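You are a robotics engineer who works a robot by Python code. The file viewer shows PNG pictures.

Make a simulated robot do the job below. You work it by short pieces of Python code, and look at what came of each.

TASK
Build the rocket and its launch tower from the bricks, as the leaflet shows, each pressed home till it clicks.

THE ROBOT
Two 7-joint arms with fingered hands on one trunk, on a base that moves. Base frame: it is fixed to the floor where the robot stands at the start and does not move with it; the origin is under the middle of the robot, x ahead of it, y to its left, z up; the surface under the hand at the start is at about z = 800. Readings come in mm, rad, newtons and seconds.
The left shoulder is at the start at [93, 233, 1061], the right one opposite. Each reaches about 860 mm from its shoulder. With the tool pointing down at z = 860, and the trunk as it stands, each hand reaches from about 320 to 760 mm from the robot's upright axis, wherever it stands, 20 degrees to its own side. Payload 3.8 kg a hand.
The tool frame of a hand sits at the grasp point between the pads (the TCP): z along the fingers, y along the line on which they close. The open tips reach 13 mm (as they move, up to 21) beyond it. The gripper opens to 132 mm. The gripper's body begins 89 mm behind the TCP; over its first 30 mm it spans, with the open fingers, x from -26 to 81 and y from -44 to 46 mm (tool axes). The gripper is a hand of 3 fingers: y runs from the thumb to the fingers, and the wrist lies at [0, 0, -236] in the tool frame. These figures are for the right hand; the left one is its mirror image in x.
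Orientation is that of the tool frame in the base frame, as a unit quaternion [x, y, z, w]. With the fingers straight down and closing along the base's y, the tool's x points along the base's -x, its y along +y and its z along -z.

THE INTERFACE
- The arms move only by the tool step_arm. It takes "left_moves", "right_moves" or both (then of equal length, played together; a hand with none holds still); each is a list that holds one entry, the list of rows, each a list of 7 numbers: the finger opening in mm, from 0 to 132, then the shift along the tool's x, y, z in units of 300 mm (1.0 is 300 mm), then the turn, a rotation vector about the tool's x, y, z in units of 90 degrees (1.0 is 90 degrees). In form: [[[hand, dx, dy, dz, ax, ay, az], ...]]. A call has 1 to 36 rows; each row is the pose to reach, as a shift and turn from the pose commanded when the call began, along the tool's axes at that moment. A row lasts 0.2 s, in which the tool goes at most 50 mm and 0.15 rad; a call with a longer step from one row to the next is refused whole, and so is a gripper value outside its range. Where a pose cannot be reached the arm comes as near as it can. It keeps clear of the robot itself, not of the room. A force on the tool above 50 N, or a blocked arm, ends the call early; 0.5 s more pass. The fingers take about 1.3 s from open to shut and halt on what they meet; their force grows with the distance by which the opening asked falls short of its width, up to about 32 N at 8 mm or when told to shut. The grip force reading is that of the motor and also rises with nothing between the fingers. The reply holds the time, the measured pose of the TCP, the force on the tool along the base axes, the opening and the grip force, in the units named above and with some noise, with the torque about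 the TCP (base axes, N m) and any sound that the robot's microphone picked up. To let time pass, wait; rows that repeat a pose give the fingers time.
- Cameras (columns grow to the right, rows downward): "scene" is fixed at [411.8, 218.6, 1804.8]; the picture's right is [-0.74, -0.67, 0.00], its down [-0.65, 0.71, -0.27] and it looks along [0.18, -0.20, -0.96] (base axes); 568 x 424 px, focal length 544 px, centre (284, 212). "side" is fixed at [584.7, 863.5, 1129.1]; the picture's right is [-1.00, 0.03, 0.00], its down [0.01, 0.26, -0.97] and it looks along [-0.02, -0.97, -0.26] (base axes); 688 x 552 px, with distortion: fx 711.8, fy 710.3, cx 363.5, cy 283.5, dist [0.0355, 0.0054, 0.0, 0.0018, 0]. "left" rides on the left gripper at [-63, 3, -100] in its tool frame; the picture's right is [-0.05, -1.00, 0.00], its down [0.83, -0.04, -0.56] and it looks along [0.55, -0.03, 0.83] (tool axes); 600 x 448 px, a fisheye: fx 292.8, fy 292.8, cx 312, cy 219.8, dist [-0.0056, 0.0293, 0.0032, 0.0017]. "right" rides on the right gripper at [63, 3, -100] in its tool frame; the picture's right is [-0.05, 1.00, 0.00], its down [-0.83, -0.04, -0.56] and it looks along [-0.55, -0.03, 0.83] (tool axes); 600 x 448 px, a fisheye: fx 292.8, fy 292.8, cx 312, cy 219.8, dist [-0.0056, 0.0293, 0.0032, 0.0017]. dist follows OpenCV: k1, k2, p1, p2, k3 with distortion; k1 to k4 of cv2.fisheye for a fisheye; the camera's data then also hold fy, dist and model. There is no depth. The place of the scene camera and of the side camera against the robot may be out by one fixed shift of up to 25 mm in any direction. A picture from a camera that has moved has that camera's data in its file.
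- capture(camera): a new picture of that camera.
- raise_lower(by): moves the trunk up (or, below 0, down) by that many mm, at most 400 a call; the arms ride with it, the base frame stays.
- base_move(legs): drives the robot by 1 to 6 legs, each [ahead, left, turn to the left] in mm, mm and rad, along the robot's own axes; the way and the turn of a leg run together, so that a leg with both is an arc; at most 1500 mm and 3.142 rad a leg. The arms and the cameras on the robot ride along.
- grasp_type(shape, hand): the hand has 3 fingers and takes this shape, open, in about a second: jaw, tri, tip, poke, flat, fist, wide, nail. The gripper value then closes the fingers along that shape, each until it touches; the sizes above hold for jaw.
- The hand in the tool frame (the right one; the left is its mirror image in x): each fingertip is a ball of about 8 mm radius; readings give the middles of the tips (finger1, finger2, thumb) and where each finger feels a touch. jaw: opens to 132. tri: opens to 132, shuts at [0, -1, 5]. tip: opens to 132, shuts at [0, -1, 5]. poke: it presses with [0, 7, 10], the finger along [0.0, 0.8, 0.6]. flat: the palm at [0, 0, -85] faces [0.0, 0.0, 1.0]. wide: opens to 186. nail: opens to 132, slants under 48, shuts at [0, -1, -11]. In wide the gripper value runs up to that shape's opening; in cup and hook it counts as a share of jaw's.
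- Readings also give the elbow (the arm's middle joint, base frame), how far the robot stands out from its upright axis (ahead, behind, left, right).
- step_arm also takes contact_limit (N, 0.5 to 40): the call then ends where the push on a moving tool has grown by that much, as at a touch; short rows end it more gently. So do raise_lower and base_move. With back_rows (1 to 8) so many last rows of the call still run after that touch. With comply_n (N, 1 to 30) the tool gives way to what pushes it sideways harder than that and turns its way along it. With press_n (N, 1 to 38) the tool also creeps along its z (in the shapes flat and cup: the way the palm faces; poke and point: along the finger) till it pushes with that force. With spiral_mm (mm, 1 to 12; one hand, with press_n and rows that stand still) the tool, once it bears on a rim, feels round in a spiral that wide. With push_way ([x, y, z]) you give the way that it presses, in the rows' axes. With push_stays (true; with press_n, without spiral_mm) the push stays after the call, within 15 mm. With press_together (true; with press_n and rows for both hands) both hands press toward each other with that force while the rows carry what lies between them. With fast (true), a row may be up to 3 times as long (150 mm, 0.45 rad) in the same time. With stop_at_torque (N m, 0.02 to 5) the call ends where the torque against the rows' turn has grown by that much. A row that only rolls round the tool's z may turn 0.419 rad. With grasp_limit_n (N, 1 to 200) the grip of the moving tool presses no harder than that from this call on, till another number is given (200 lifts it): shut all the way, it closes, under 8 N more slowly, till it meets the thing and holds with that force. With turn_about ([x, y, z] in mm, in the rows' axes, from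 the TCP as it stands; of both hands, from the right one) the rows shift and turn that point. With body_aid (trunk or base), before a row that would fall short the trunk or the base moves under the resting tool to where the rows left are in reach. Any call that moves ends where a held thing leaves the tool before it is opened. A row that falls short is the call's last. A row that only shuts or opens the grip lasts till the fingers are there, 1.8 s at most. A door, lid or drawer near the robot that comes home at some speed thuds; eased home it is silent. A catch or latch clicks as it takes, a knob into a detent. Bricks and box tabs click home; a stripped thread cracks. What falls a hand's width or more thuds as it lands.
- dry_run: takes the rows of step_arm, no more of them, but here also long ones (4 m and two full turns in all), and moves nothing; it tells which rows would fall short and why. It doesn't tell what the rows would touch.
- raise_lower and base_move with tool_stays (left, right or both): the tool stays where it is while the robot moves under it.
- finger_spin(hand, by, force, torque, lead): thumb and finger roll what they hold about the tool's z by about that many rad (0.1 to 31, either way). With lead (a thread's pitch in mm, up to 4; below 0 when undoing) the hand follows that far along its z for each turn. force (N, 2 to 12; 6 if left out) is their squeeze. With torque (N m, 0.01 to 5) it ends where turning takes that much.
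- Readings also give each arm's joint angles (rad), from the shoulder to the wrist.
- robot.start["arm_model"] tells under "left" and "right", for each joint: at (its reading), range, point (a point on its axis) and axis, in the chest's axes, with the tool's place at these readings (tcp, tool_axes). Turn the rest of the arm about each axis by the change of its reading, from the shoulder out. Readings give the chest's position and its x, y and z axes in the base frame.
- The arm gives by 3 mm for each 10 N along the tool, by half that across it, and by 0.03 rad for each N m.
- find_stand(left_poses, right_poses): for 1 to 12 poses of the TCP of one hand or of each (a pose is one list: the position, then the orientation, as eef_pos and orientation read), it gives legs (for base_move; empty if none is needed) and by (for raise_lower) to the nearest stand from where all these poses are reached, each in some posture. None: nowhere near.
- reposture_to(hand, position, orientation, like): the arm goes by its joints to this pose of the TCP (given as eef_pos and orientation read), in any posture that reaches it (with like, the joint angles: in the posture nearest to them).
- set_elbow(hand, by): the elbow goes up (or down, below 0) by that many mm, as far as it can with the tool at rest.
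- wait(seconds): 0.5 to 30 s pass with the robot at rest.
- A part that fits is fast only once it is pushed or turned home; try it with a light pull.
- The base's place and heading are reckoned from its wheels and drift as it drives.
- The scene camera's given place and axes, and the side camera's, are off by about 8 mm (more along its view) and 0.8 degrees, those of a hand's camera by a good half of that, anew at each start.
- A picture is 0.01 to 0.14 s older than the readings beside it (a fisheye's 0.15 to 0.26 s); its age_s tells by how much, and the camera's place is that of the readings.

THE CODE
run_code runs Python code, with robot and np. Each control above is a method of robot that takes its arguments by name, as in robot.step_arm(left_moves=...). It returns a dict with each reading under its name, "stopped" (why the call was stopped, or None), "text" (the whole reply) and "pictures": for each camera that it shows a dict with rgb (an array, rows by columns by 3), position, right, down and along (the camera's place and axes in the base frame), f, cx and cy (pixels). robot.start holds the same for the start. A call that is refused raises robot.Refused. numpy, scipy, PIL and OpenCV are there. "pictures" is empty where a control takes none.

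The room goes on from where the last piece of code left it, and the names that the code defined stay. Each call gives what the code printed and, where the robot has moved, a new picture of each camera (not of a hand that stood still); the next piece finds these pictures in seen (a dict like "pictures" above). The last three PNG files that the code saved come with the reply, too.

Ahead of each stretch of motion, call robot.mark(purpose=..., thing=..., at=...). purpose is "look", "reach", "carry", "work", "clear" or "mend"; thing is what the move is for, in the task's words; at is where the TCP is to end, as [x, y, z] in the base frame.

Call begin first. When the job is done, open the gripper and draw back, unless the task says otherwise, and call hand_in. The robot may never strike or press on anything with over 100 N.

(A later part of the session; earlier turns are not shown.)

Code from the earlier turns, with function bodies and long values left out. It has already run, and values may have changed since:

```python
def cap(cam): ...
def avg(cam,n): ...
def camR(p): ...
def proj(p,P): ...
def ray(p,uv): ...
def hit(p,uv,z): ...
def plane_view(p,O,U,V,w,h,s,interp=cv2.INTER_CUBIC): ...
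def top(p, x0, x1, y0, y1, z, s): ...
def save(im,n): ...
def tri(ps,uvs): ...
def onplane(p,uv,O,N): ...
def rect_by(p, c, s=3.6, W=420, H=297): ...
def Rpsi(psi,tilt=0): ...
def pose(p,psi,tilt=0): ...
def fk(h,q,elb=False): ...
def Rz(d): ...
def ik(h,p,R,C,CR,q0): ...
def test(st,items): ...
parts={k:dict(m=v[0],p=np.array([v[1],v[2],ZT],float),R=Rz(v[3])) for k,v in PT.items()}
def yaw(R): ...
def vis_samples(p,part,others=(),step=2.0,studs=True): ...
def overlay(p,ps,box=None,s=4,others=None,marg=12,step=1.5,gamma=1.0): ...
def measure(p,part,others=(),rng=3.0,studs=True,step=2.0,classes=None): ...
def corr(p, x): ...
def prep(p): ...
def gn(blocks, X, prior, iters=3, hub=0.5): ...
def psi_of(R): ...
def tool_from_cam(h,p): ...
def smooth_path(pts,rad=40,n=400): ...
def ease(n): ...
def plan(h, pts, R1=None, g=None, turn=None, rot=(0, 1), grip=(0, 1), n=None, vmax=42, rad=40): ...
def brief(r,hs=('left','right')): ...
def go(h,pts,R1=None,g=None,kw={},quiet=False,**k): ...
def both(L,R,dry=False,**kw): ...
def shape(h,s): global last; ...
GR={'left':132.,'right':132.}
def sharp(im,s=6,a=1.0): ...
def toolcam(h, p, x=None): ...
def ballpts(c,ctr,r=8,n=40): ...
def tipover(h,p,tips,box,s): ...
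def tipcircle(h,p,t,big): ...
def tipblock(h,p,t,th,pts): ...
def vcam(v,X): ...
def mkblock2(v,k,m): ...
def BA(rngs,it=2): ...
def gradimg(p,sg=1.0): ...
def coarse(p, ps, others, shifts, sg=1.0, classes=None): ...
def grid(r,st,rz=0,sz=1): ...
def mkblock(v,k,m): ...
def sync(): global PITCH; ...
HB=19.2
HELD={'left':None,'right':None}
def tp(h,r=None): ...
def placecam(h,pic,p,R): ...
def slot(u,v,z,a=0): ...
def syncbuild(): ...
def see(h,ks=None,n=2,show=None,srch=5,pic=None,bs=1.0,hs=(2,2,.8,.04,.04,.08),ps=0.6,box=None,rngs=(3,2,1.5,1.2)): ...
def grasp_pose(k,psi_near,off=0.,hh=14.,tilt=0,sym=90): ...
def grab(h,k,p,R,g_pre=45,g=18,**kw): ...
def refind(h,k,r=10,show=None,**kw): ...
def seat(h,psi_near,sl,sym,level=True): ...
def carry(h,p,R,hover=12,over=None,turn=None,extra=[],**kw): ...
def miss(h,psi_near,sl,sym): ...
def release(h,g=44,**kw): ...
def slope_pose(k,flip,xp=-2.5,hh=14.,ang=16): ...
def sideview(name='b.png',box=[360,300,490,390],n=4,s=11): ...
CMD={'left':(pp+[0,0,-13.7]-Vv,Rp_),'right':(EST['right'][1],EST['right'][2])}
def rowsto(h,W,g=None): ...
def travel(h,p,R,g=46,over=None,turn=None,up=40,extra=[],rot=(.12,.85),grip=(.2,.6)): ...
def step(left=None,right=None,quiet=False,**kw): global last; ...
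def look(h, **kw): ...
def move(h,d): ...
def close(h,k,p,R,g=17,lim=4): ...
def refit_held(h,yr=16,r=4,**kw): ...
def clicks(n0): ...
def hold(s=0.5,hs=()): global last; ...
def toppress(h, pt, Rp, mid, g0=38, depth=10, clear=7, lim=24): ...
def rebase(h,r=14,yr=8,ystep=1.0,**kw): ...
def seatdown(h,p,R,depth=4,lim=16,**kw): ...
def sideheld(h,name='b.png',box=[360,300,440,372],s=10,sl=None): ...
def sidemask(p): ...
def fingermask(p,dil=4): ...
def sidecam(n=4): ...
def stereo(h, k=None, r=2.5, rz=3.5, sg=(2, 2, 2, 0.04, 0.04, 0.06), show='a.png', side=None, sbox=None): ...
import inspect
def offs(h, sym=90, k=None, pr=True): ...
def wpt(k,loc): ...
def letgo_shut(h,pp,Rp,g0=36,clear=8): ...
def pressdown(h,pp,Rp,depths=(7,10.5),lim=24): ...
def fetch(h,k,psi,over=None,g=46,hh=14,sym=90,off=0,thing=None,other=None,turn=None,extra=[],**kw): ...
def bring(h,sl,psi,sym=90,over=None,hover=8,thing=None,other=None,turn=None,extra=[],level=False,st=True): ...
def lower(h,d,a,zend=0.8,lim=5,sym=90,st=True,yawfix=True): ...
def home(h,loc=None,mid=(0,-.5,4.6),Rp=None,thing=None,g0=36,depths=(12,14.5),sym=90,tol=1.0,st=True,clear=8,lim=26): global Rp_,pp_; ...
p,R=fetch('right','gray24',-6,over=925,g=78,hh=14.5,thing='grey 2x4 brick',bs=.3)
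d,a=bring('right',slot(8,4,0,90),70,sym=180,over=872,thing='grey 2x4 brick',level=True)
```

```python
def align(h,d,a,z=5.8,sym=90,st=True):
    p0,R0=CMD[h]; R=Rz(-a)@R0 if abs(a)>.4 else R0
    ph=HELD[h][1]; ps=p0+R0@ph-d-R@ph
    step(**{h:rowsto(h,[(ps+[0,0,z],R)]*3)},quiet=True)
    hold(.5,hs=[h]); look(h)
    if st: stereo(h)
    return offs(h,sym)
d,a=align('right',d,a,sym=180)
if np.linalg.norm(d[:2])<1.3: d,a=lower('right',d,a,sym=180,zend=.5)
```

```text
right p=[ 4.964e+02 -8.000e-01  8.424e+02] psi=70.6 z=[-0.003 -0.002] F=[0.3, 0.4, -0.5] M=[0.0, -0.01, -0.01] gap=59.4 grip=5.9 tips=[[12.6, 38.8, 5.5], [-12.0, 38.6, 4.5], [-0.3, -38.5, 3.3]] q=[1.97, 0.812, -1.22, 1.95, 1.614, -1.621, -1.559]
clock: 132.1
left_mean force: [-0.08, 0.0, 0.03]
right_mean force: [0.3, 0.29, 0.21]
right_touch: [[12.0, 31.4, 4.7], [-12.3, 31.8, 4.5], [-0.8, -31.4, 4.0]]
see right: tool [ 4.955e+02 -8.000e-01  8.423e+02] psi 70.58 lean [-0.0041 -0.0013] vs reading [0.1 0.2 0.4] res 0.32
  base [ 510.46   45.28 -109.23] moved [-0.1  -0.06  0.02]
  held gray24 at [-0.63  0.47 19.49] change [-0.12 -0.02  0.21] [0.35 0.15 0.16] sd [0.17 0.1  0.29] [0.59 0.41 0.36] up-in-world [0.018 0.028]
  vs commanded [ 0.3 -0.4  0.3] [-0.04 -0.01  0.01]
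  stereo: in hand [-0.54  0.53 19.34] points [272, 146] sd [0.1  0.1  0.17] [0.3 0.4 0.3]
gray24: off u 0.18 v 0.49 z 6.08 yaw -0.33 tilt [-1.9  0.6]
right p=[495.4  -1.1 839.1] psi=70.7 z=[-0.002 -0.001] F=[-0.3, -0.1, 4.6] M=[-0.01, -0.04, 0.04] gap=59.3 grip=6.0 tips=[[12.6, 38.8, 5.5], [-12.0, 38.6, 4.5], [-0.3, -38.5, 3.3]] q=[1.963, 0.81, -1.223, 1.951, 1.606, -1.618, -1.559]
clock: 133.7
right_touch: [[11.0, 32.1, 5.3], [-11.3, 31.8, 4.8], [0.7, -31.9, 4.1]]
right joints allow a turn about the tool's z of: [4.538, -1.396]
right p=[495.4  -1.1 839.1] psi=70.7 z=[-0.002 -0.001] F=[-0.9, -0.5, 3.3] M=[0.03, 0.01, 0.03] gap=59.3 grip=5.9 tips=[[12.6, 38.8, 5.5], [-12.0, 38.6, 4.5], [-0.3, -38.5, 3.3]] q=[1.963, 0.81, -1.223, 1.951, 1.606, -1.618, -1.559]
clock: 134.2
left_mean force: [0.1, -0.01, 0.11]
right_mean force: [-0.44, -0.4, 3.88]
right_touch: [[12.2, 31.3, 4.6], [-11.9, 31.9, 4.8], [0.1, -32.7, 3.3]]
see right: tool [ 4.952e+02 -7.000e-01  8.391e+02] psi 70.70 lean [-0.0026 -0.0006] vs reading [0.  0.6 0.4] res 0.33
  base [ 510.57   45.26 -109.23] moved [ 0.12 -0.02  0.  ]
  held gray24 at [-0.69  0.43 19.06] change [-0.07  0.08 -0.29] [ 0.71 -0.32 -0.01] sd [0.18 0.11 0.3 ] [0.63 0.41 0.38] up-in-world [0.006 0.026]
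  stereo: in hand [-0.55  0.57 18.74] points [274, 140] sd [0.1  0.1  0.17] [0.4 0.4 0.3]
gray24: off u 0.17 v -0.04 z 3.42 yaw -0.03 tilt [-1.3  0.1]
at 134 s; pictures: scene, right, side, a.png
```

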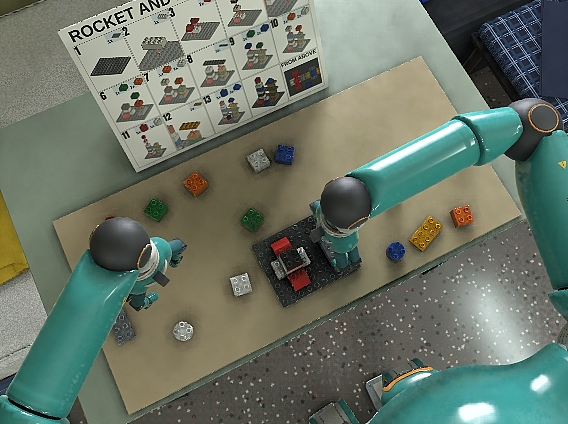

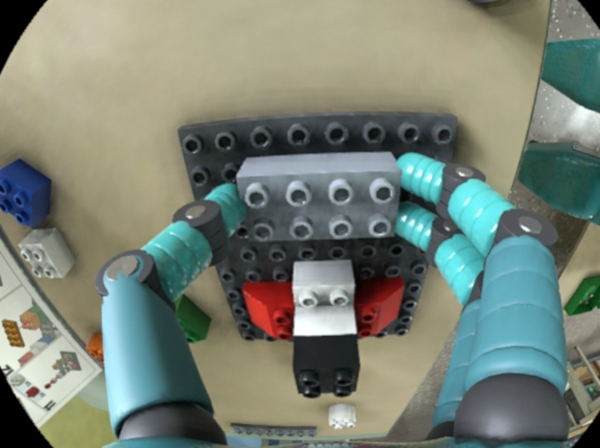

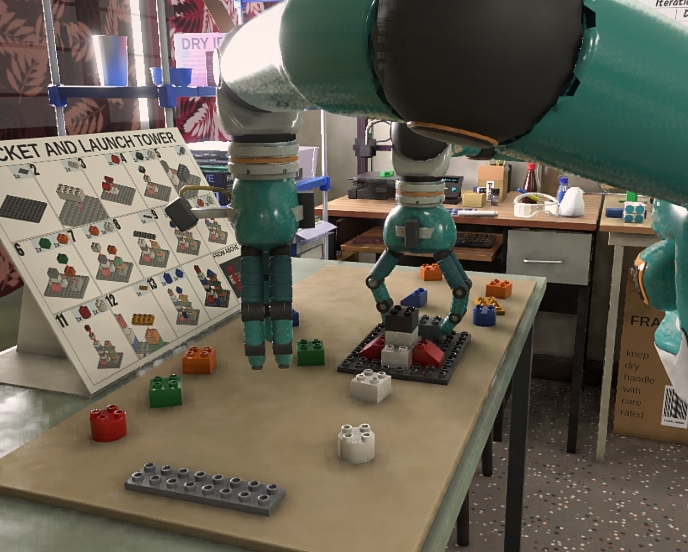

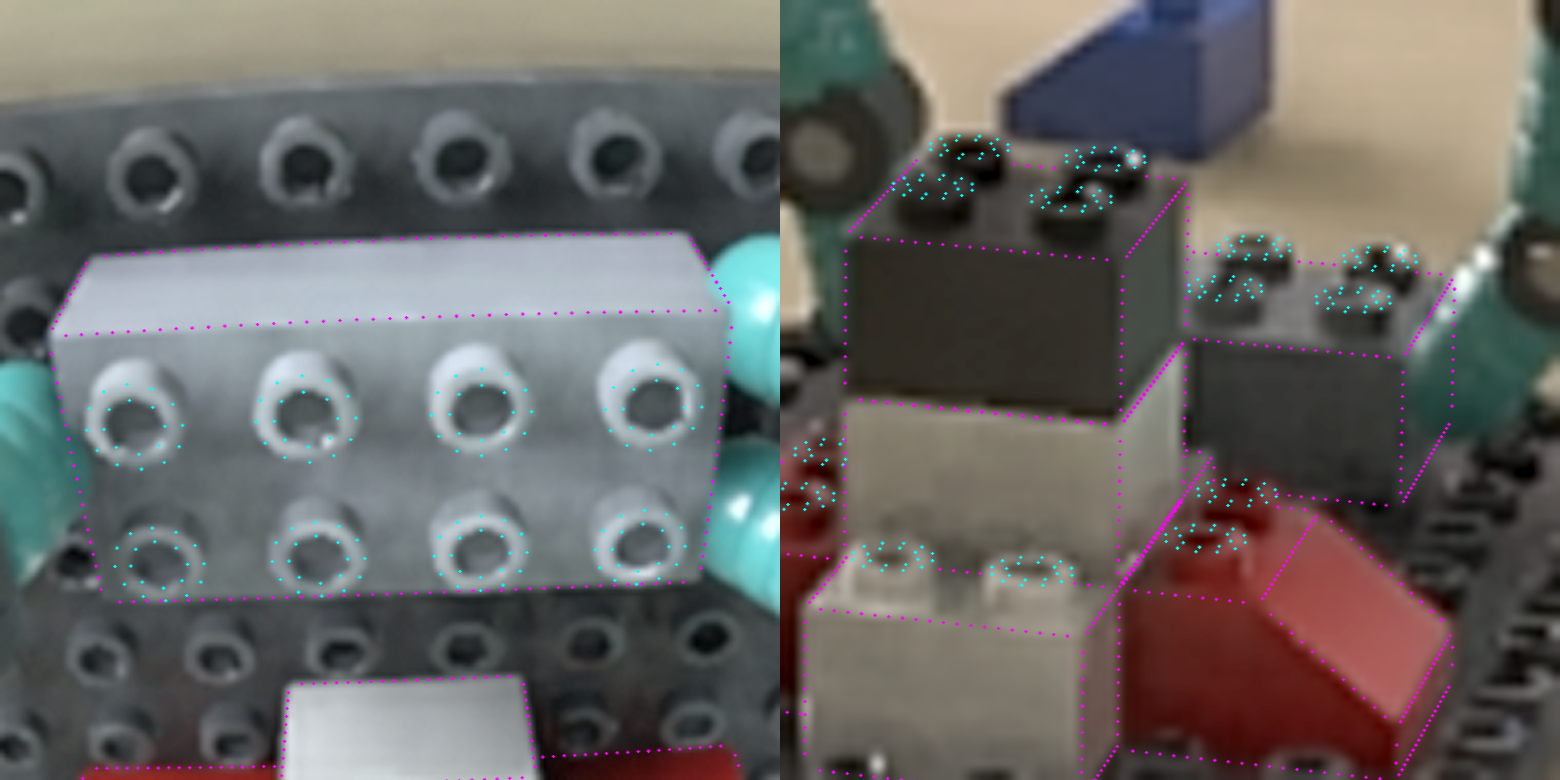

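```python
home('right',thing='grey 2x4 brick',g0=69,sym=180)
```

```text
right p=[4.947e+02 4.000e-01 8.609e+02] psi=70.6 z=[-0.004 -0.001] F=[-0.4, -0.5, 0.9] M=[-0.03, 0.01, 0.01] gap=0.0 grip=14.8 tips=[[11.6, 5.5, 5.1], [-11.7, 4.7, 5.0], [-0.2, -5.9, 4.0]] q=[1.997, 0.813, -1.194, 1.946, 1.651, -1.649, -1.553]
clock: 139.6
right joints allow a turn about the tool's z of: [4.538, -1.396]
see right: tool [494.4   0.9 860.8] psi 70.61 lean [-0.0044 -0.0007] vs reading [0.3 0.3 0.2] res 0.35
  base [ 510.68   45.27 -109.23] moved [ 0.11  0.01 -0.01]
  vs commanded [ 0.   0.6 -0. ] [-0.04  0.25  0.02]
points [160, 156] sd [0.11 0.1  0.26] [0.4 0.6 0.3]
gray24: off u 0.28 v -0.01 z 3.76 yaw -0.12 tilt [-1.5 -0.2]
right p=[ 4.955e+02 -3.000e-01  8.500e+02] psi=70.6 z=[0.003 0.002] F=[-1.4, 0.7, 20.0] M=[0.03, 0.03, 0.0] gap=0.0 grip=15.2 tips=[[12.3, 1.9, 2.7], [-11.9, 1.2, 3.1], [0.0, -1.0, 1.2]] q=[1.974, 0.812, -1.203, 1.951, 1.623, -1.635, -1.555]
clock: 141.7
right joints allow a turn about the tool's z of: [4.538, -1.396]
right p=[495.6   1.5 848.4] psi=70.6 z=[ 0.003 -0.   ] F=[-0.1, -1.1, 22.3] M=[-0.05, 0.07, -0.03] gap=0.0 grip=15.1 tips=[[12.3, 1.9, 2.7], [-11.9, 1.2, 3.1], [-0.2, -2.0, 2.1]] q=[1.972, 0.81, -1.204, 1.951, 1.618, -1.634, -1.555]
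clock: 142.4
right joints allow a turn about the tool's z of: [4.538, -1.396]
heard: click
CLICKS [' click']
see right: tool [4.951e+02 7.000e-01 8.489e+02] psi 70.57 lean [0.0017 0.0007] vs reading [ 0.  -0.2  0.6] res 0.33
  base [ 510.52   45.4  -109.27] moved [-0.16  0.12 -0.04]
points [144, 123] sd [0.12 0.1  0.27] [0.4 0.6 0.3]
gray24: off u 0.22 v -0.02 z 0.28 yaw -0.07 tilt [-0.8 -0.4]
at 142 s; pictures: scene, right, side, a.png, b.png
```

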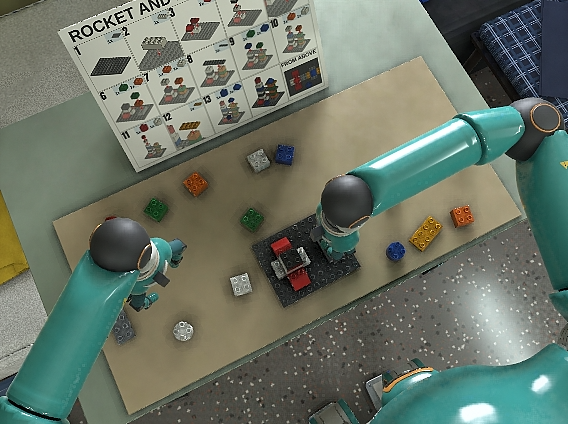

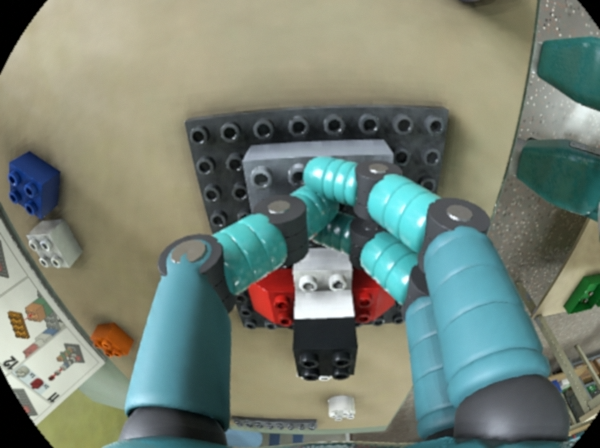

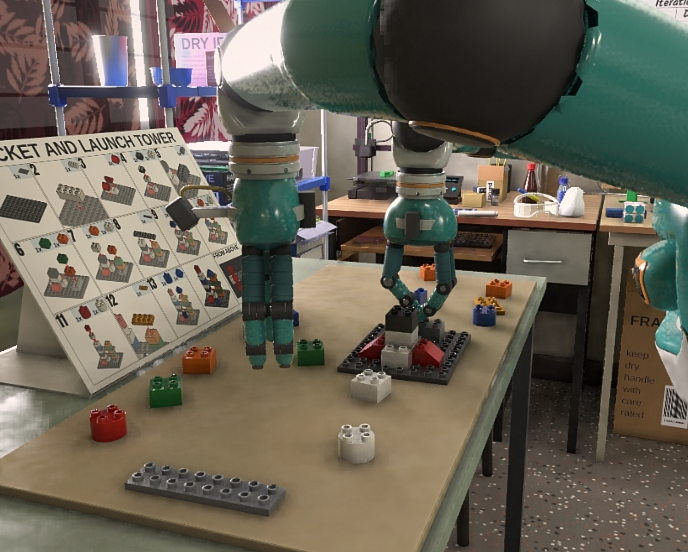

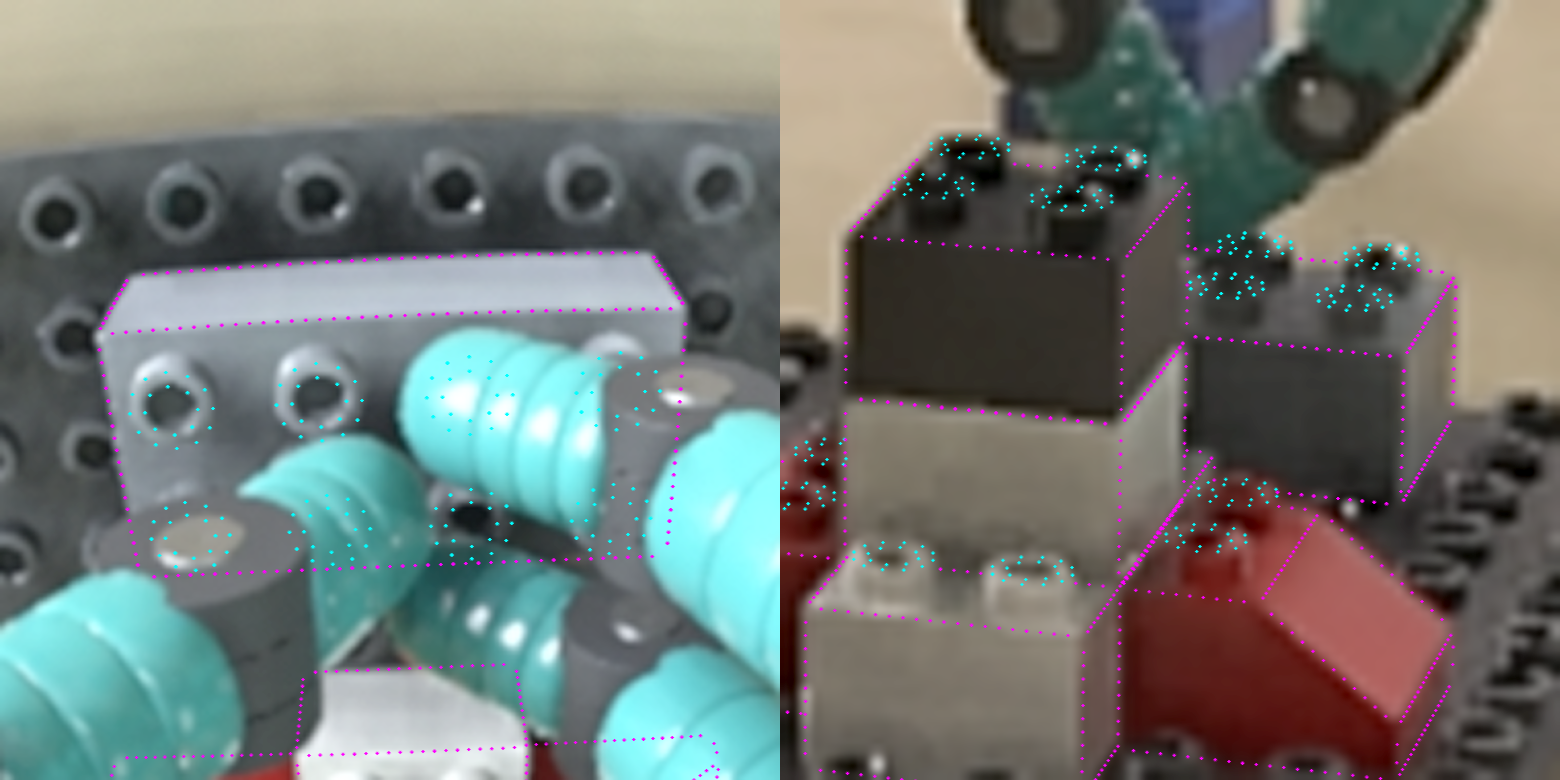

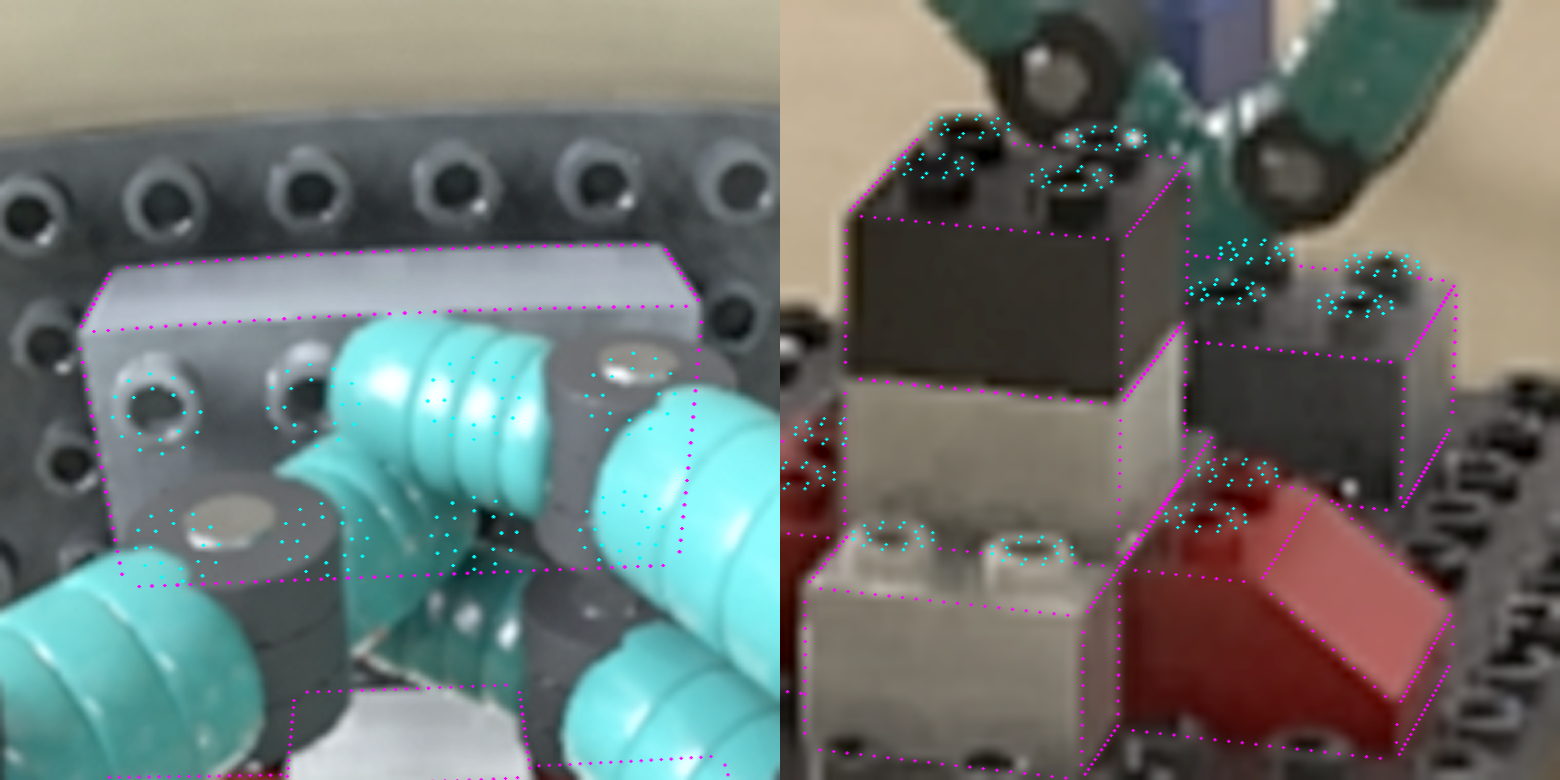

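```python
print(CMD['left'][0],psi_of(CMD['left'][1]),tp('left')[0],GR)
pL,RL=grasp_pose('greenB',-85,hh=13); pR,RR=grasp_pose('orangeB',5,hh=14)
dL=travel('left',pL,RL,g=46,over=905); dL['pts']=dL['pts'][1:]; dR=travel('right',pR,RR,g=46,over=895)
both(dL,dR,dry=True)
b=parts['base']; pt=b['p']+b['R']@slot(8,4,2*HB)[0]+[0,0,18]
for ps in (-109.2,70.8):
    print(ps,robot.dry_run(left_moves=[rowsto('left',[(pL,RL if ps<0 else Rpsi(5.7)),(pt,Rpsi(ps))])])['text'])
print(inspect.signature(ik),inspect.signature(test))
```

```text
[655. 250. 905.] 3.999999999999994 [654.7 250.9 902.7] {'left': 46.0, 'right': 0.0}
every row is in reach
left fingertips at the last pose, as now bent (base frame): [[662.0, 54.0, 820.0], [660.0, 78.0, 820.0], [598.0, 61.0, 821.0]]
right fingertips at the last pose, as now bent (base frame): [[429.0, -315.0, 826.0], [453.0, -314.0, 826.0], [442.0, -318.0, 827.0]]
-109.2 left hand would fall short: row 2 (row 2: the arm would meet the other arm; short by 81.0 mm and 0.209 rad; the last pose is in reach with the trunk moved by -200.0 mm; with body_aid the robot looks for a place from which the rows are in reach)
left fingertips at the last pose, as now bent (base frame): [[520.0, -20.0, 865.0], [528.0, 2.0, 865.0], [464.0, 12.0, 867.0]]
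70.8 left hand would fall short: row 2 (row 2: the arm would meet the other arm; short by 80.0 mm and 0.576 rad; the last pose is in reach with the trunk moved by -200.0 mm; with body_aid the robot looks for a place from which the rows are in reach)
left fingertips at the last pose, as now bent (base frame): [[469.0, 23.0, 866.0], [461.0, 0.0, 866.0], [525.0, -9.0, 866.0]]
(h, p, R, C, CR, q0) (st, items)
at 142 s; pictures: scene, side
```

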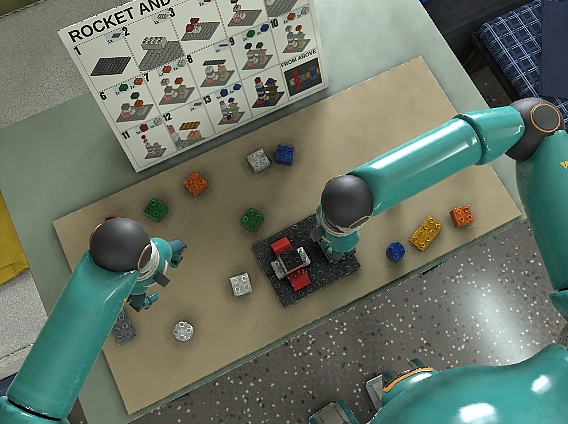

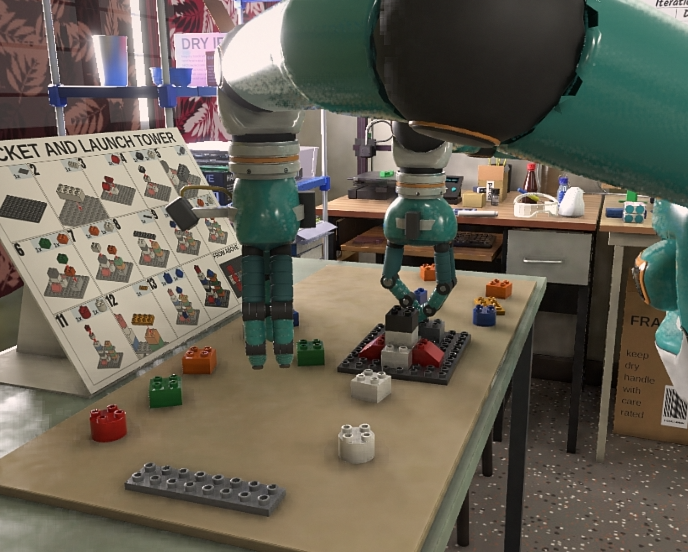

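```python
robot.mark(purpose='reach',thing='orange 2x2 brick (right hand) and green 2x2 brick (left hand)',at=[float(v) for v in pR])
both(dL,dR); hold(.5)
look('right',show='a.png',bs=.3,box=[200,100,440,300]); look('left',show='b.png',box=[200,100,440,300])
pR,RR=grasp_pose('orangeB',5,hh=14); pL,RL=grasp_pose('greenB',-85,hh=13)
print(np.round(pR-CMD['right'][0],1),np.round(pL-CMD['left'][0],1))
```

```text
left p=[630.   63.9 825.3] psi=-85.1 z=[-0.003 -0.   ] F=[0.4, 0.2, 0.5] M=[0.0, -0.03, 0.0] gap=46.4 grip=0.0 tips=[[-11.7, 31.2, 5.1], [12.3, 31.3, 5.5], [0.6, -31.2, 4.3]] q=[2.051, 0.88, -1.414, 1.616, -1.468, 1.48, -1.543]
right p=[ 441.2 -316.2  829.4] psi=4.8 z=[ 0.008 -0.002] F=[-0.4, 0.1, 0.5] M=[0.01, -0.02, -0.01] gap=44.9 grip=0.0 tips=[[11.5, 30.9, 5.5], [-11.5, 31.0, 4.1], [-0.2, -32.5, 3.8]] q=[1.682, 1.613, -1.169, 1.925, 1.688, -1.454, -1.255]
clock: 146.3
left joints allow a turn about the tool's z of: [1.396, -4.538]
right joints allow a turn about the tool's z of: [4.189, -1.745]
see right: tool [ 440.4 -316.5  829.8] psi 4.71 lean [ 0.0084 -0.0005] vs reading [-0.4 -0.2  0.1] res 0.30
  vs commanded [ 1.2 -1.1  0.3] [-0.03 -0.48  0.09]
see left: tool [629.5  62.3 827. ] psi -85.14 lean [-0.0016  0.0014] vs reading [-0.2 -0.9  1.6] res 0.28
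  base [ 511.6    44.96 -109.25] moved [ 1.08 -0.44  0.02]
  vs commanded [-0.4 -0.6 -1.5] [ 0.08  0.09 -0.14]
[-0.6  1.  -0.3] [0.6 0.6 1.5]
at 147 s; pictures: scene, right, left, side, a.png, b.png
```

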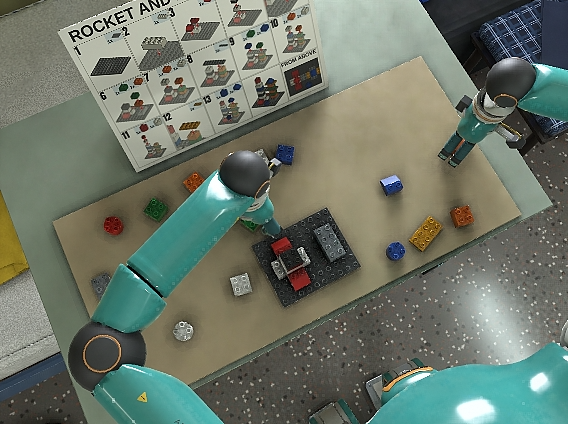

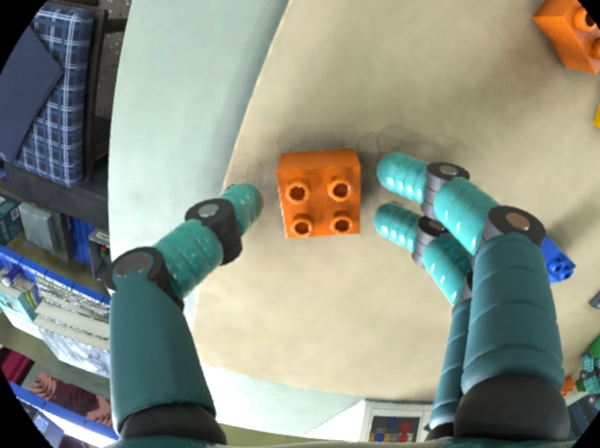

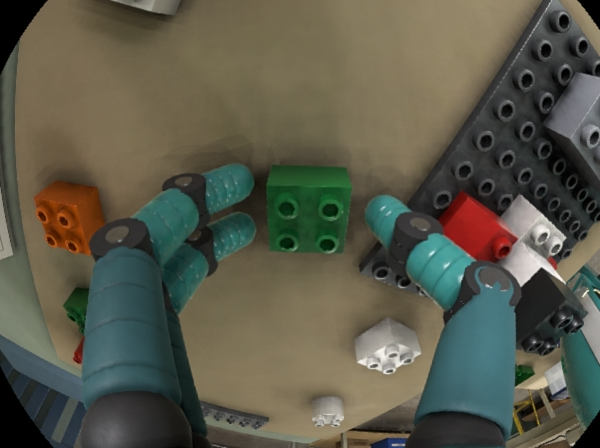

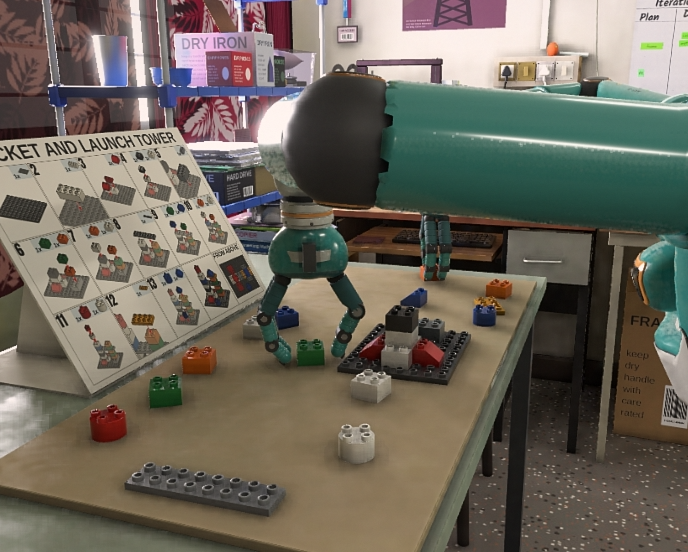

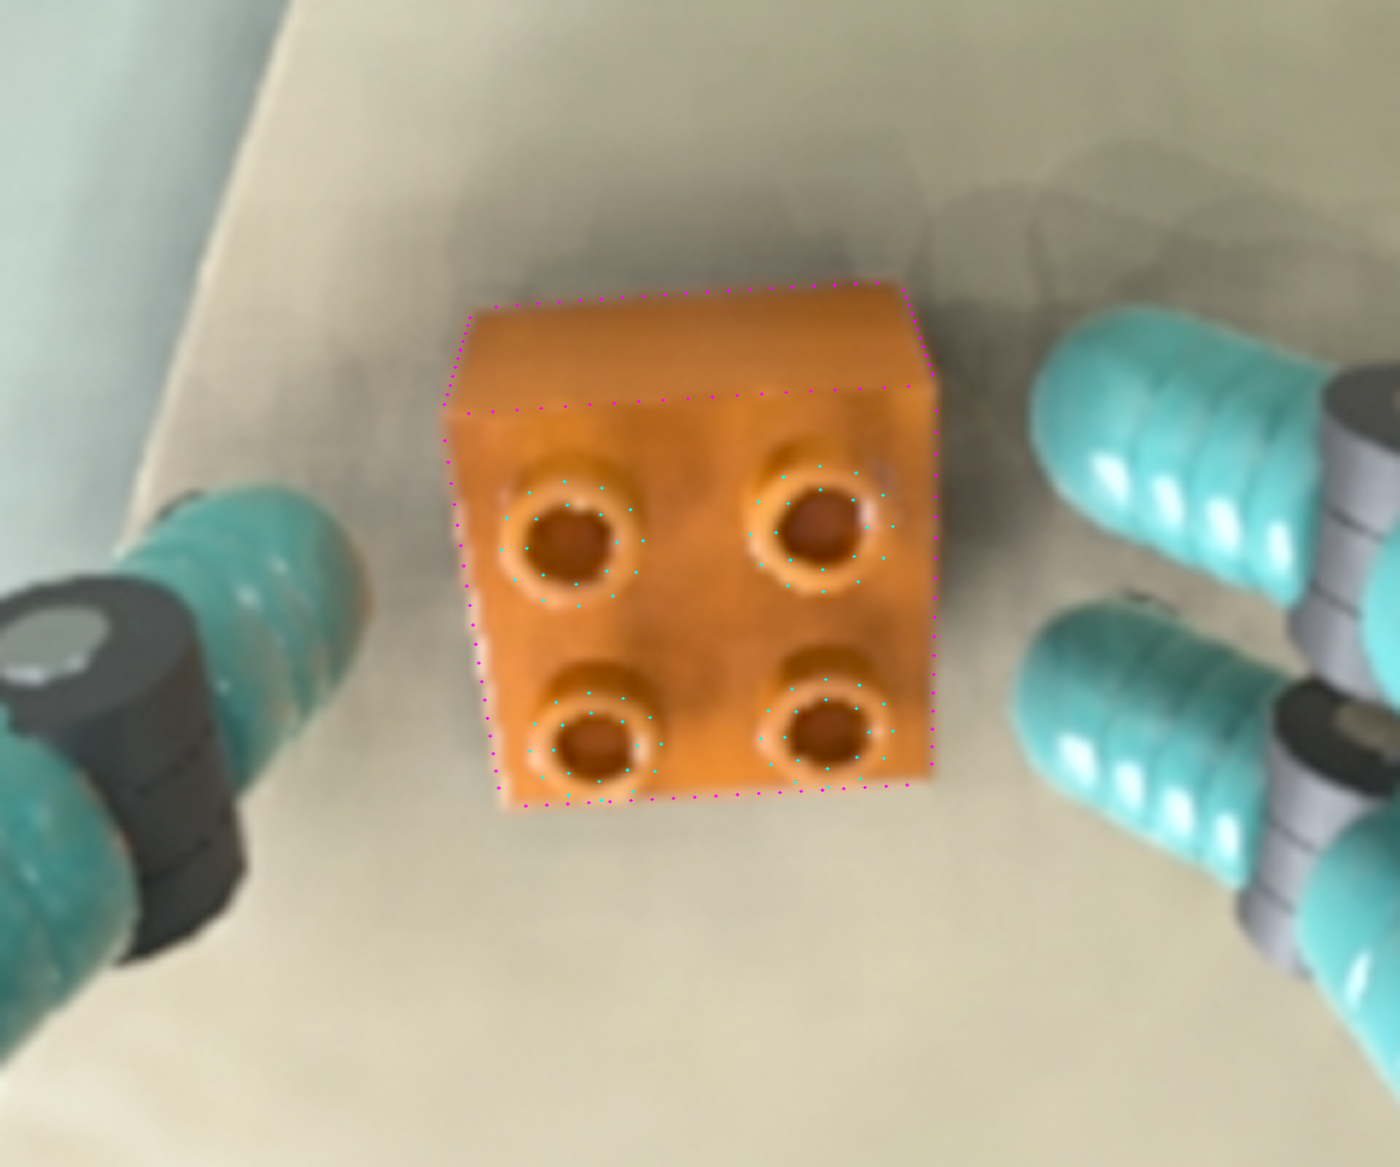

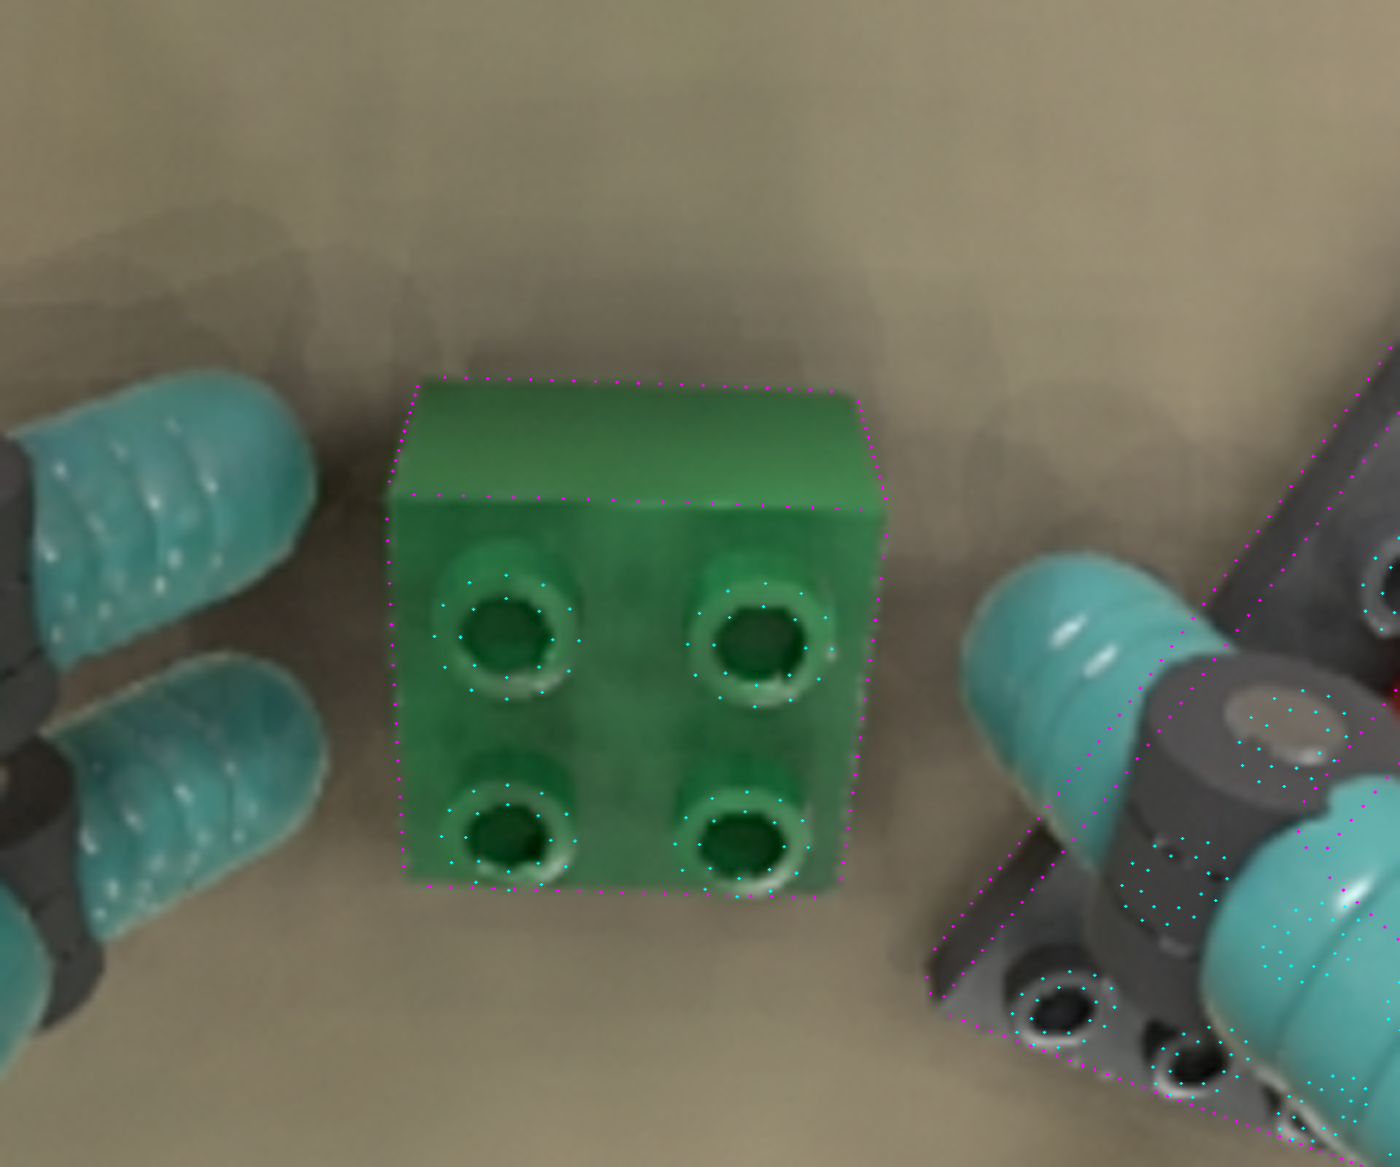

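```python
def close2(A,lim=5):
    rows={}
    for h,(k,p,R,g) in A.items(): rows[h]=rowsto(h,[(p,R)],g=GR[h]-4)+rowsto(h,[(p,R)],g=g)
    step(**rows,grasp_limit_n=lim)
    for h,(k,p,R,g) in A.items(): q=parts[k]; HELD[h]=(k,R.T@(q['p']-p),R.T@q['R'])
close2({'left':('greenB',pL+[0,0,-1],RL,17),'right':('orangeB',pR,RR,17)})
see('left',show='b.png',box=[200,100,440,300]); see('right',show='a.png',box=[200,100,440,300],bs=.3)
```

```text
left p=[630.4  64.  824.9] psi=-84.2 z=[-0.003 -0.   ] F=[-1.0, 1.0, 0.2] M=[-0.02, 0.0, 0.0] gap=29.7 grip=5.0 tips=[[-12.2, 22.2, 4.8], [12.1, 22.3, 5.3], [-0.5, -22.7, 3.5]] q=[2.051, 0.883, -1.414, 1.616, -1.468, 1.48, -1.532]
right p=[ 441.1 -314.6  829.1] psi=6.4 z=[-0.006 -0.   ] F=[-0.1, 0.0, -0.3] M=[-0.02, 0.02, 0.05] gap=29.0 grip=5.1 tips=[[12.2, 22.4, 5.4], [-12.1, 21.5, 5.0], [-0.3, -23.3, 3.8]] q=[1.684, 1.604, -1.169, 1.92, 1.689, -1.468, -1.278]
clock: 148.0
left_touch: [[-10.7, 15.4, 4.9], [11.9, 16.0, 4.5], [0.4, -16.3, 4.4]]
right_touch: [[12.1, 16.0, 4.6], [-11.6, 16.4, 4.5], [0.0, -15.9, 4.3]]
left joints allow a turn about the tool's z of: [1.396, -4.538]
right joints allow a turn about the tool's z of: [4.189, -1.571]
see left: tool [630.8  63.5 827.2] psi -84.31 lean [-0.0018  0.0007] vs reading [ 0.4 -0.5  2.1] res 0.27
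  base [ 511.71   45.02 -109.23] moved [0.11 0.07 0.02]
  held greenB at [ 0.08 -0.08 17.11] change [0.03 0.2  0.11] [-0.56  0.22  0.56] sd [0.27 0.15 0.41] [0.92 0.56 0.62] up-in-world [-0.008 -0.005]
see right: tool [ 440.7 -315.1  829.9] psi 6.37 lean [-0.007  -0.0002] vs reading [ 0.1 -0.6  0.6] res 0.32
  held orangeB at [ 0.24  0.81 19.14] change [0.25 1.2  0.14] [-0.03 -0.08  0.64] sd [0.24 0.12 0.41] [0.9  0.59 0.64] up-in-world [ 0.006 -0.   ]
at 148 s; pictures: scene, right, left, side, b.png, a.png
```

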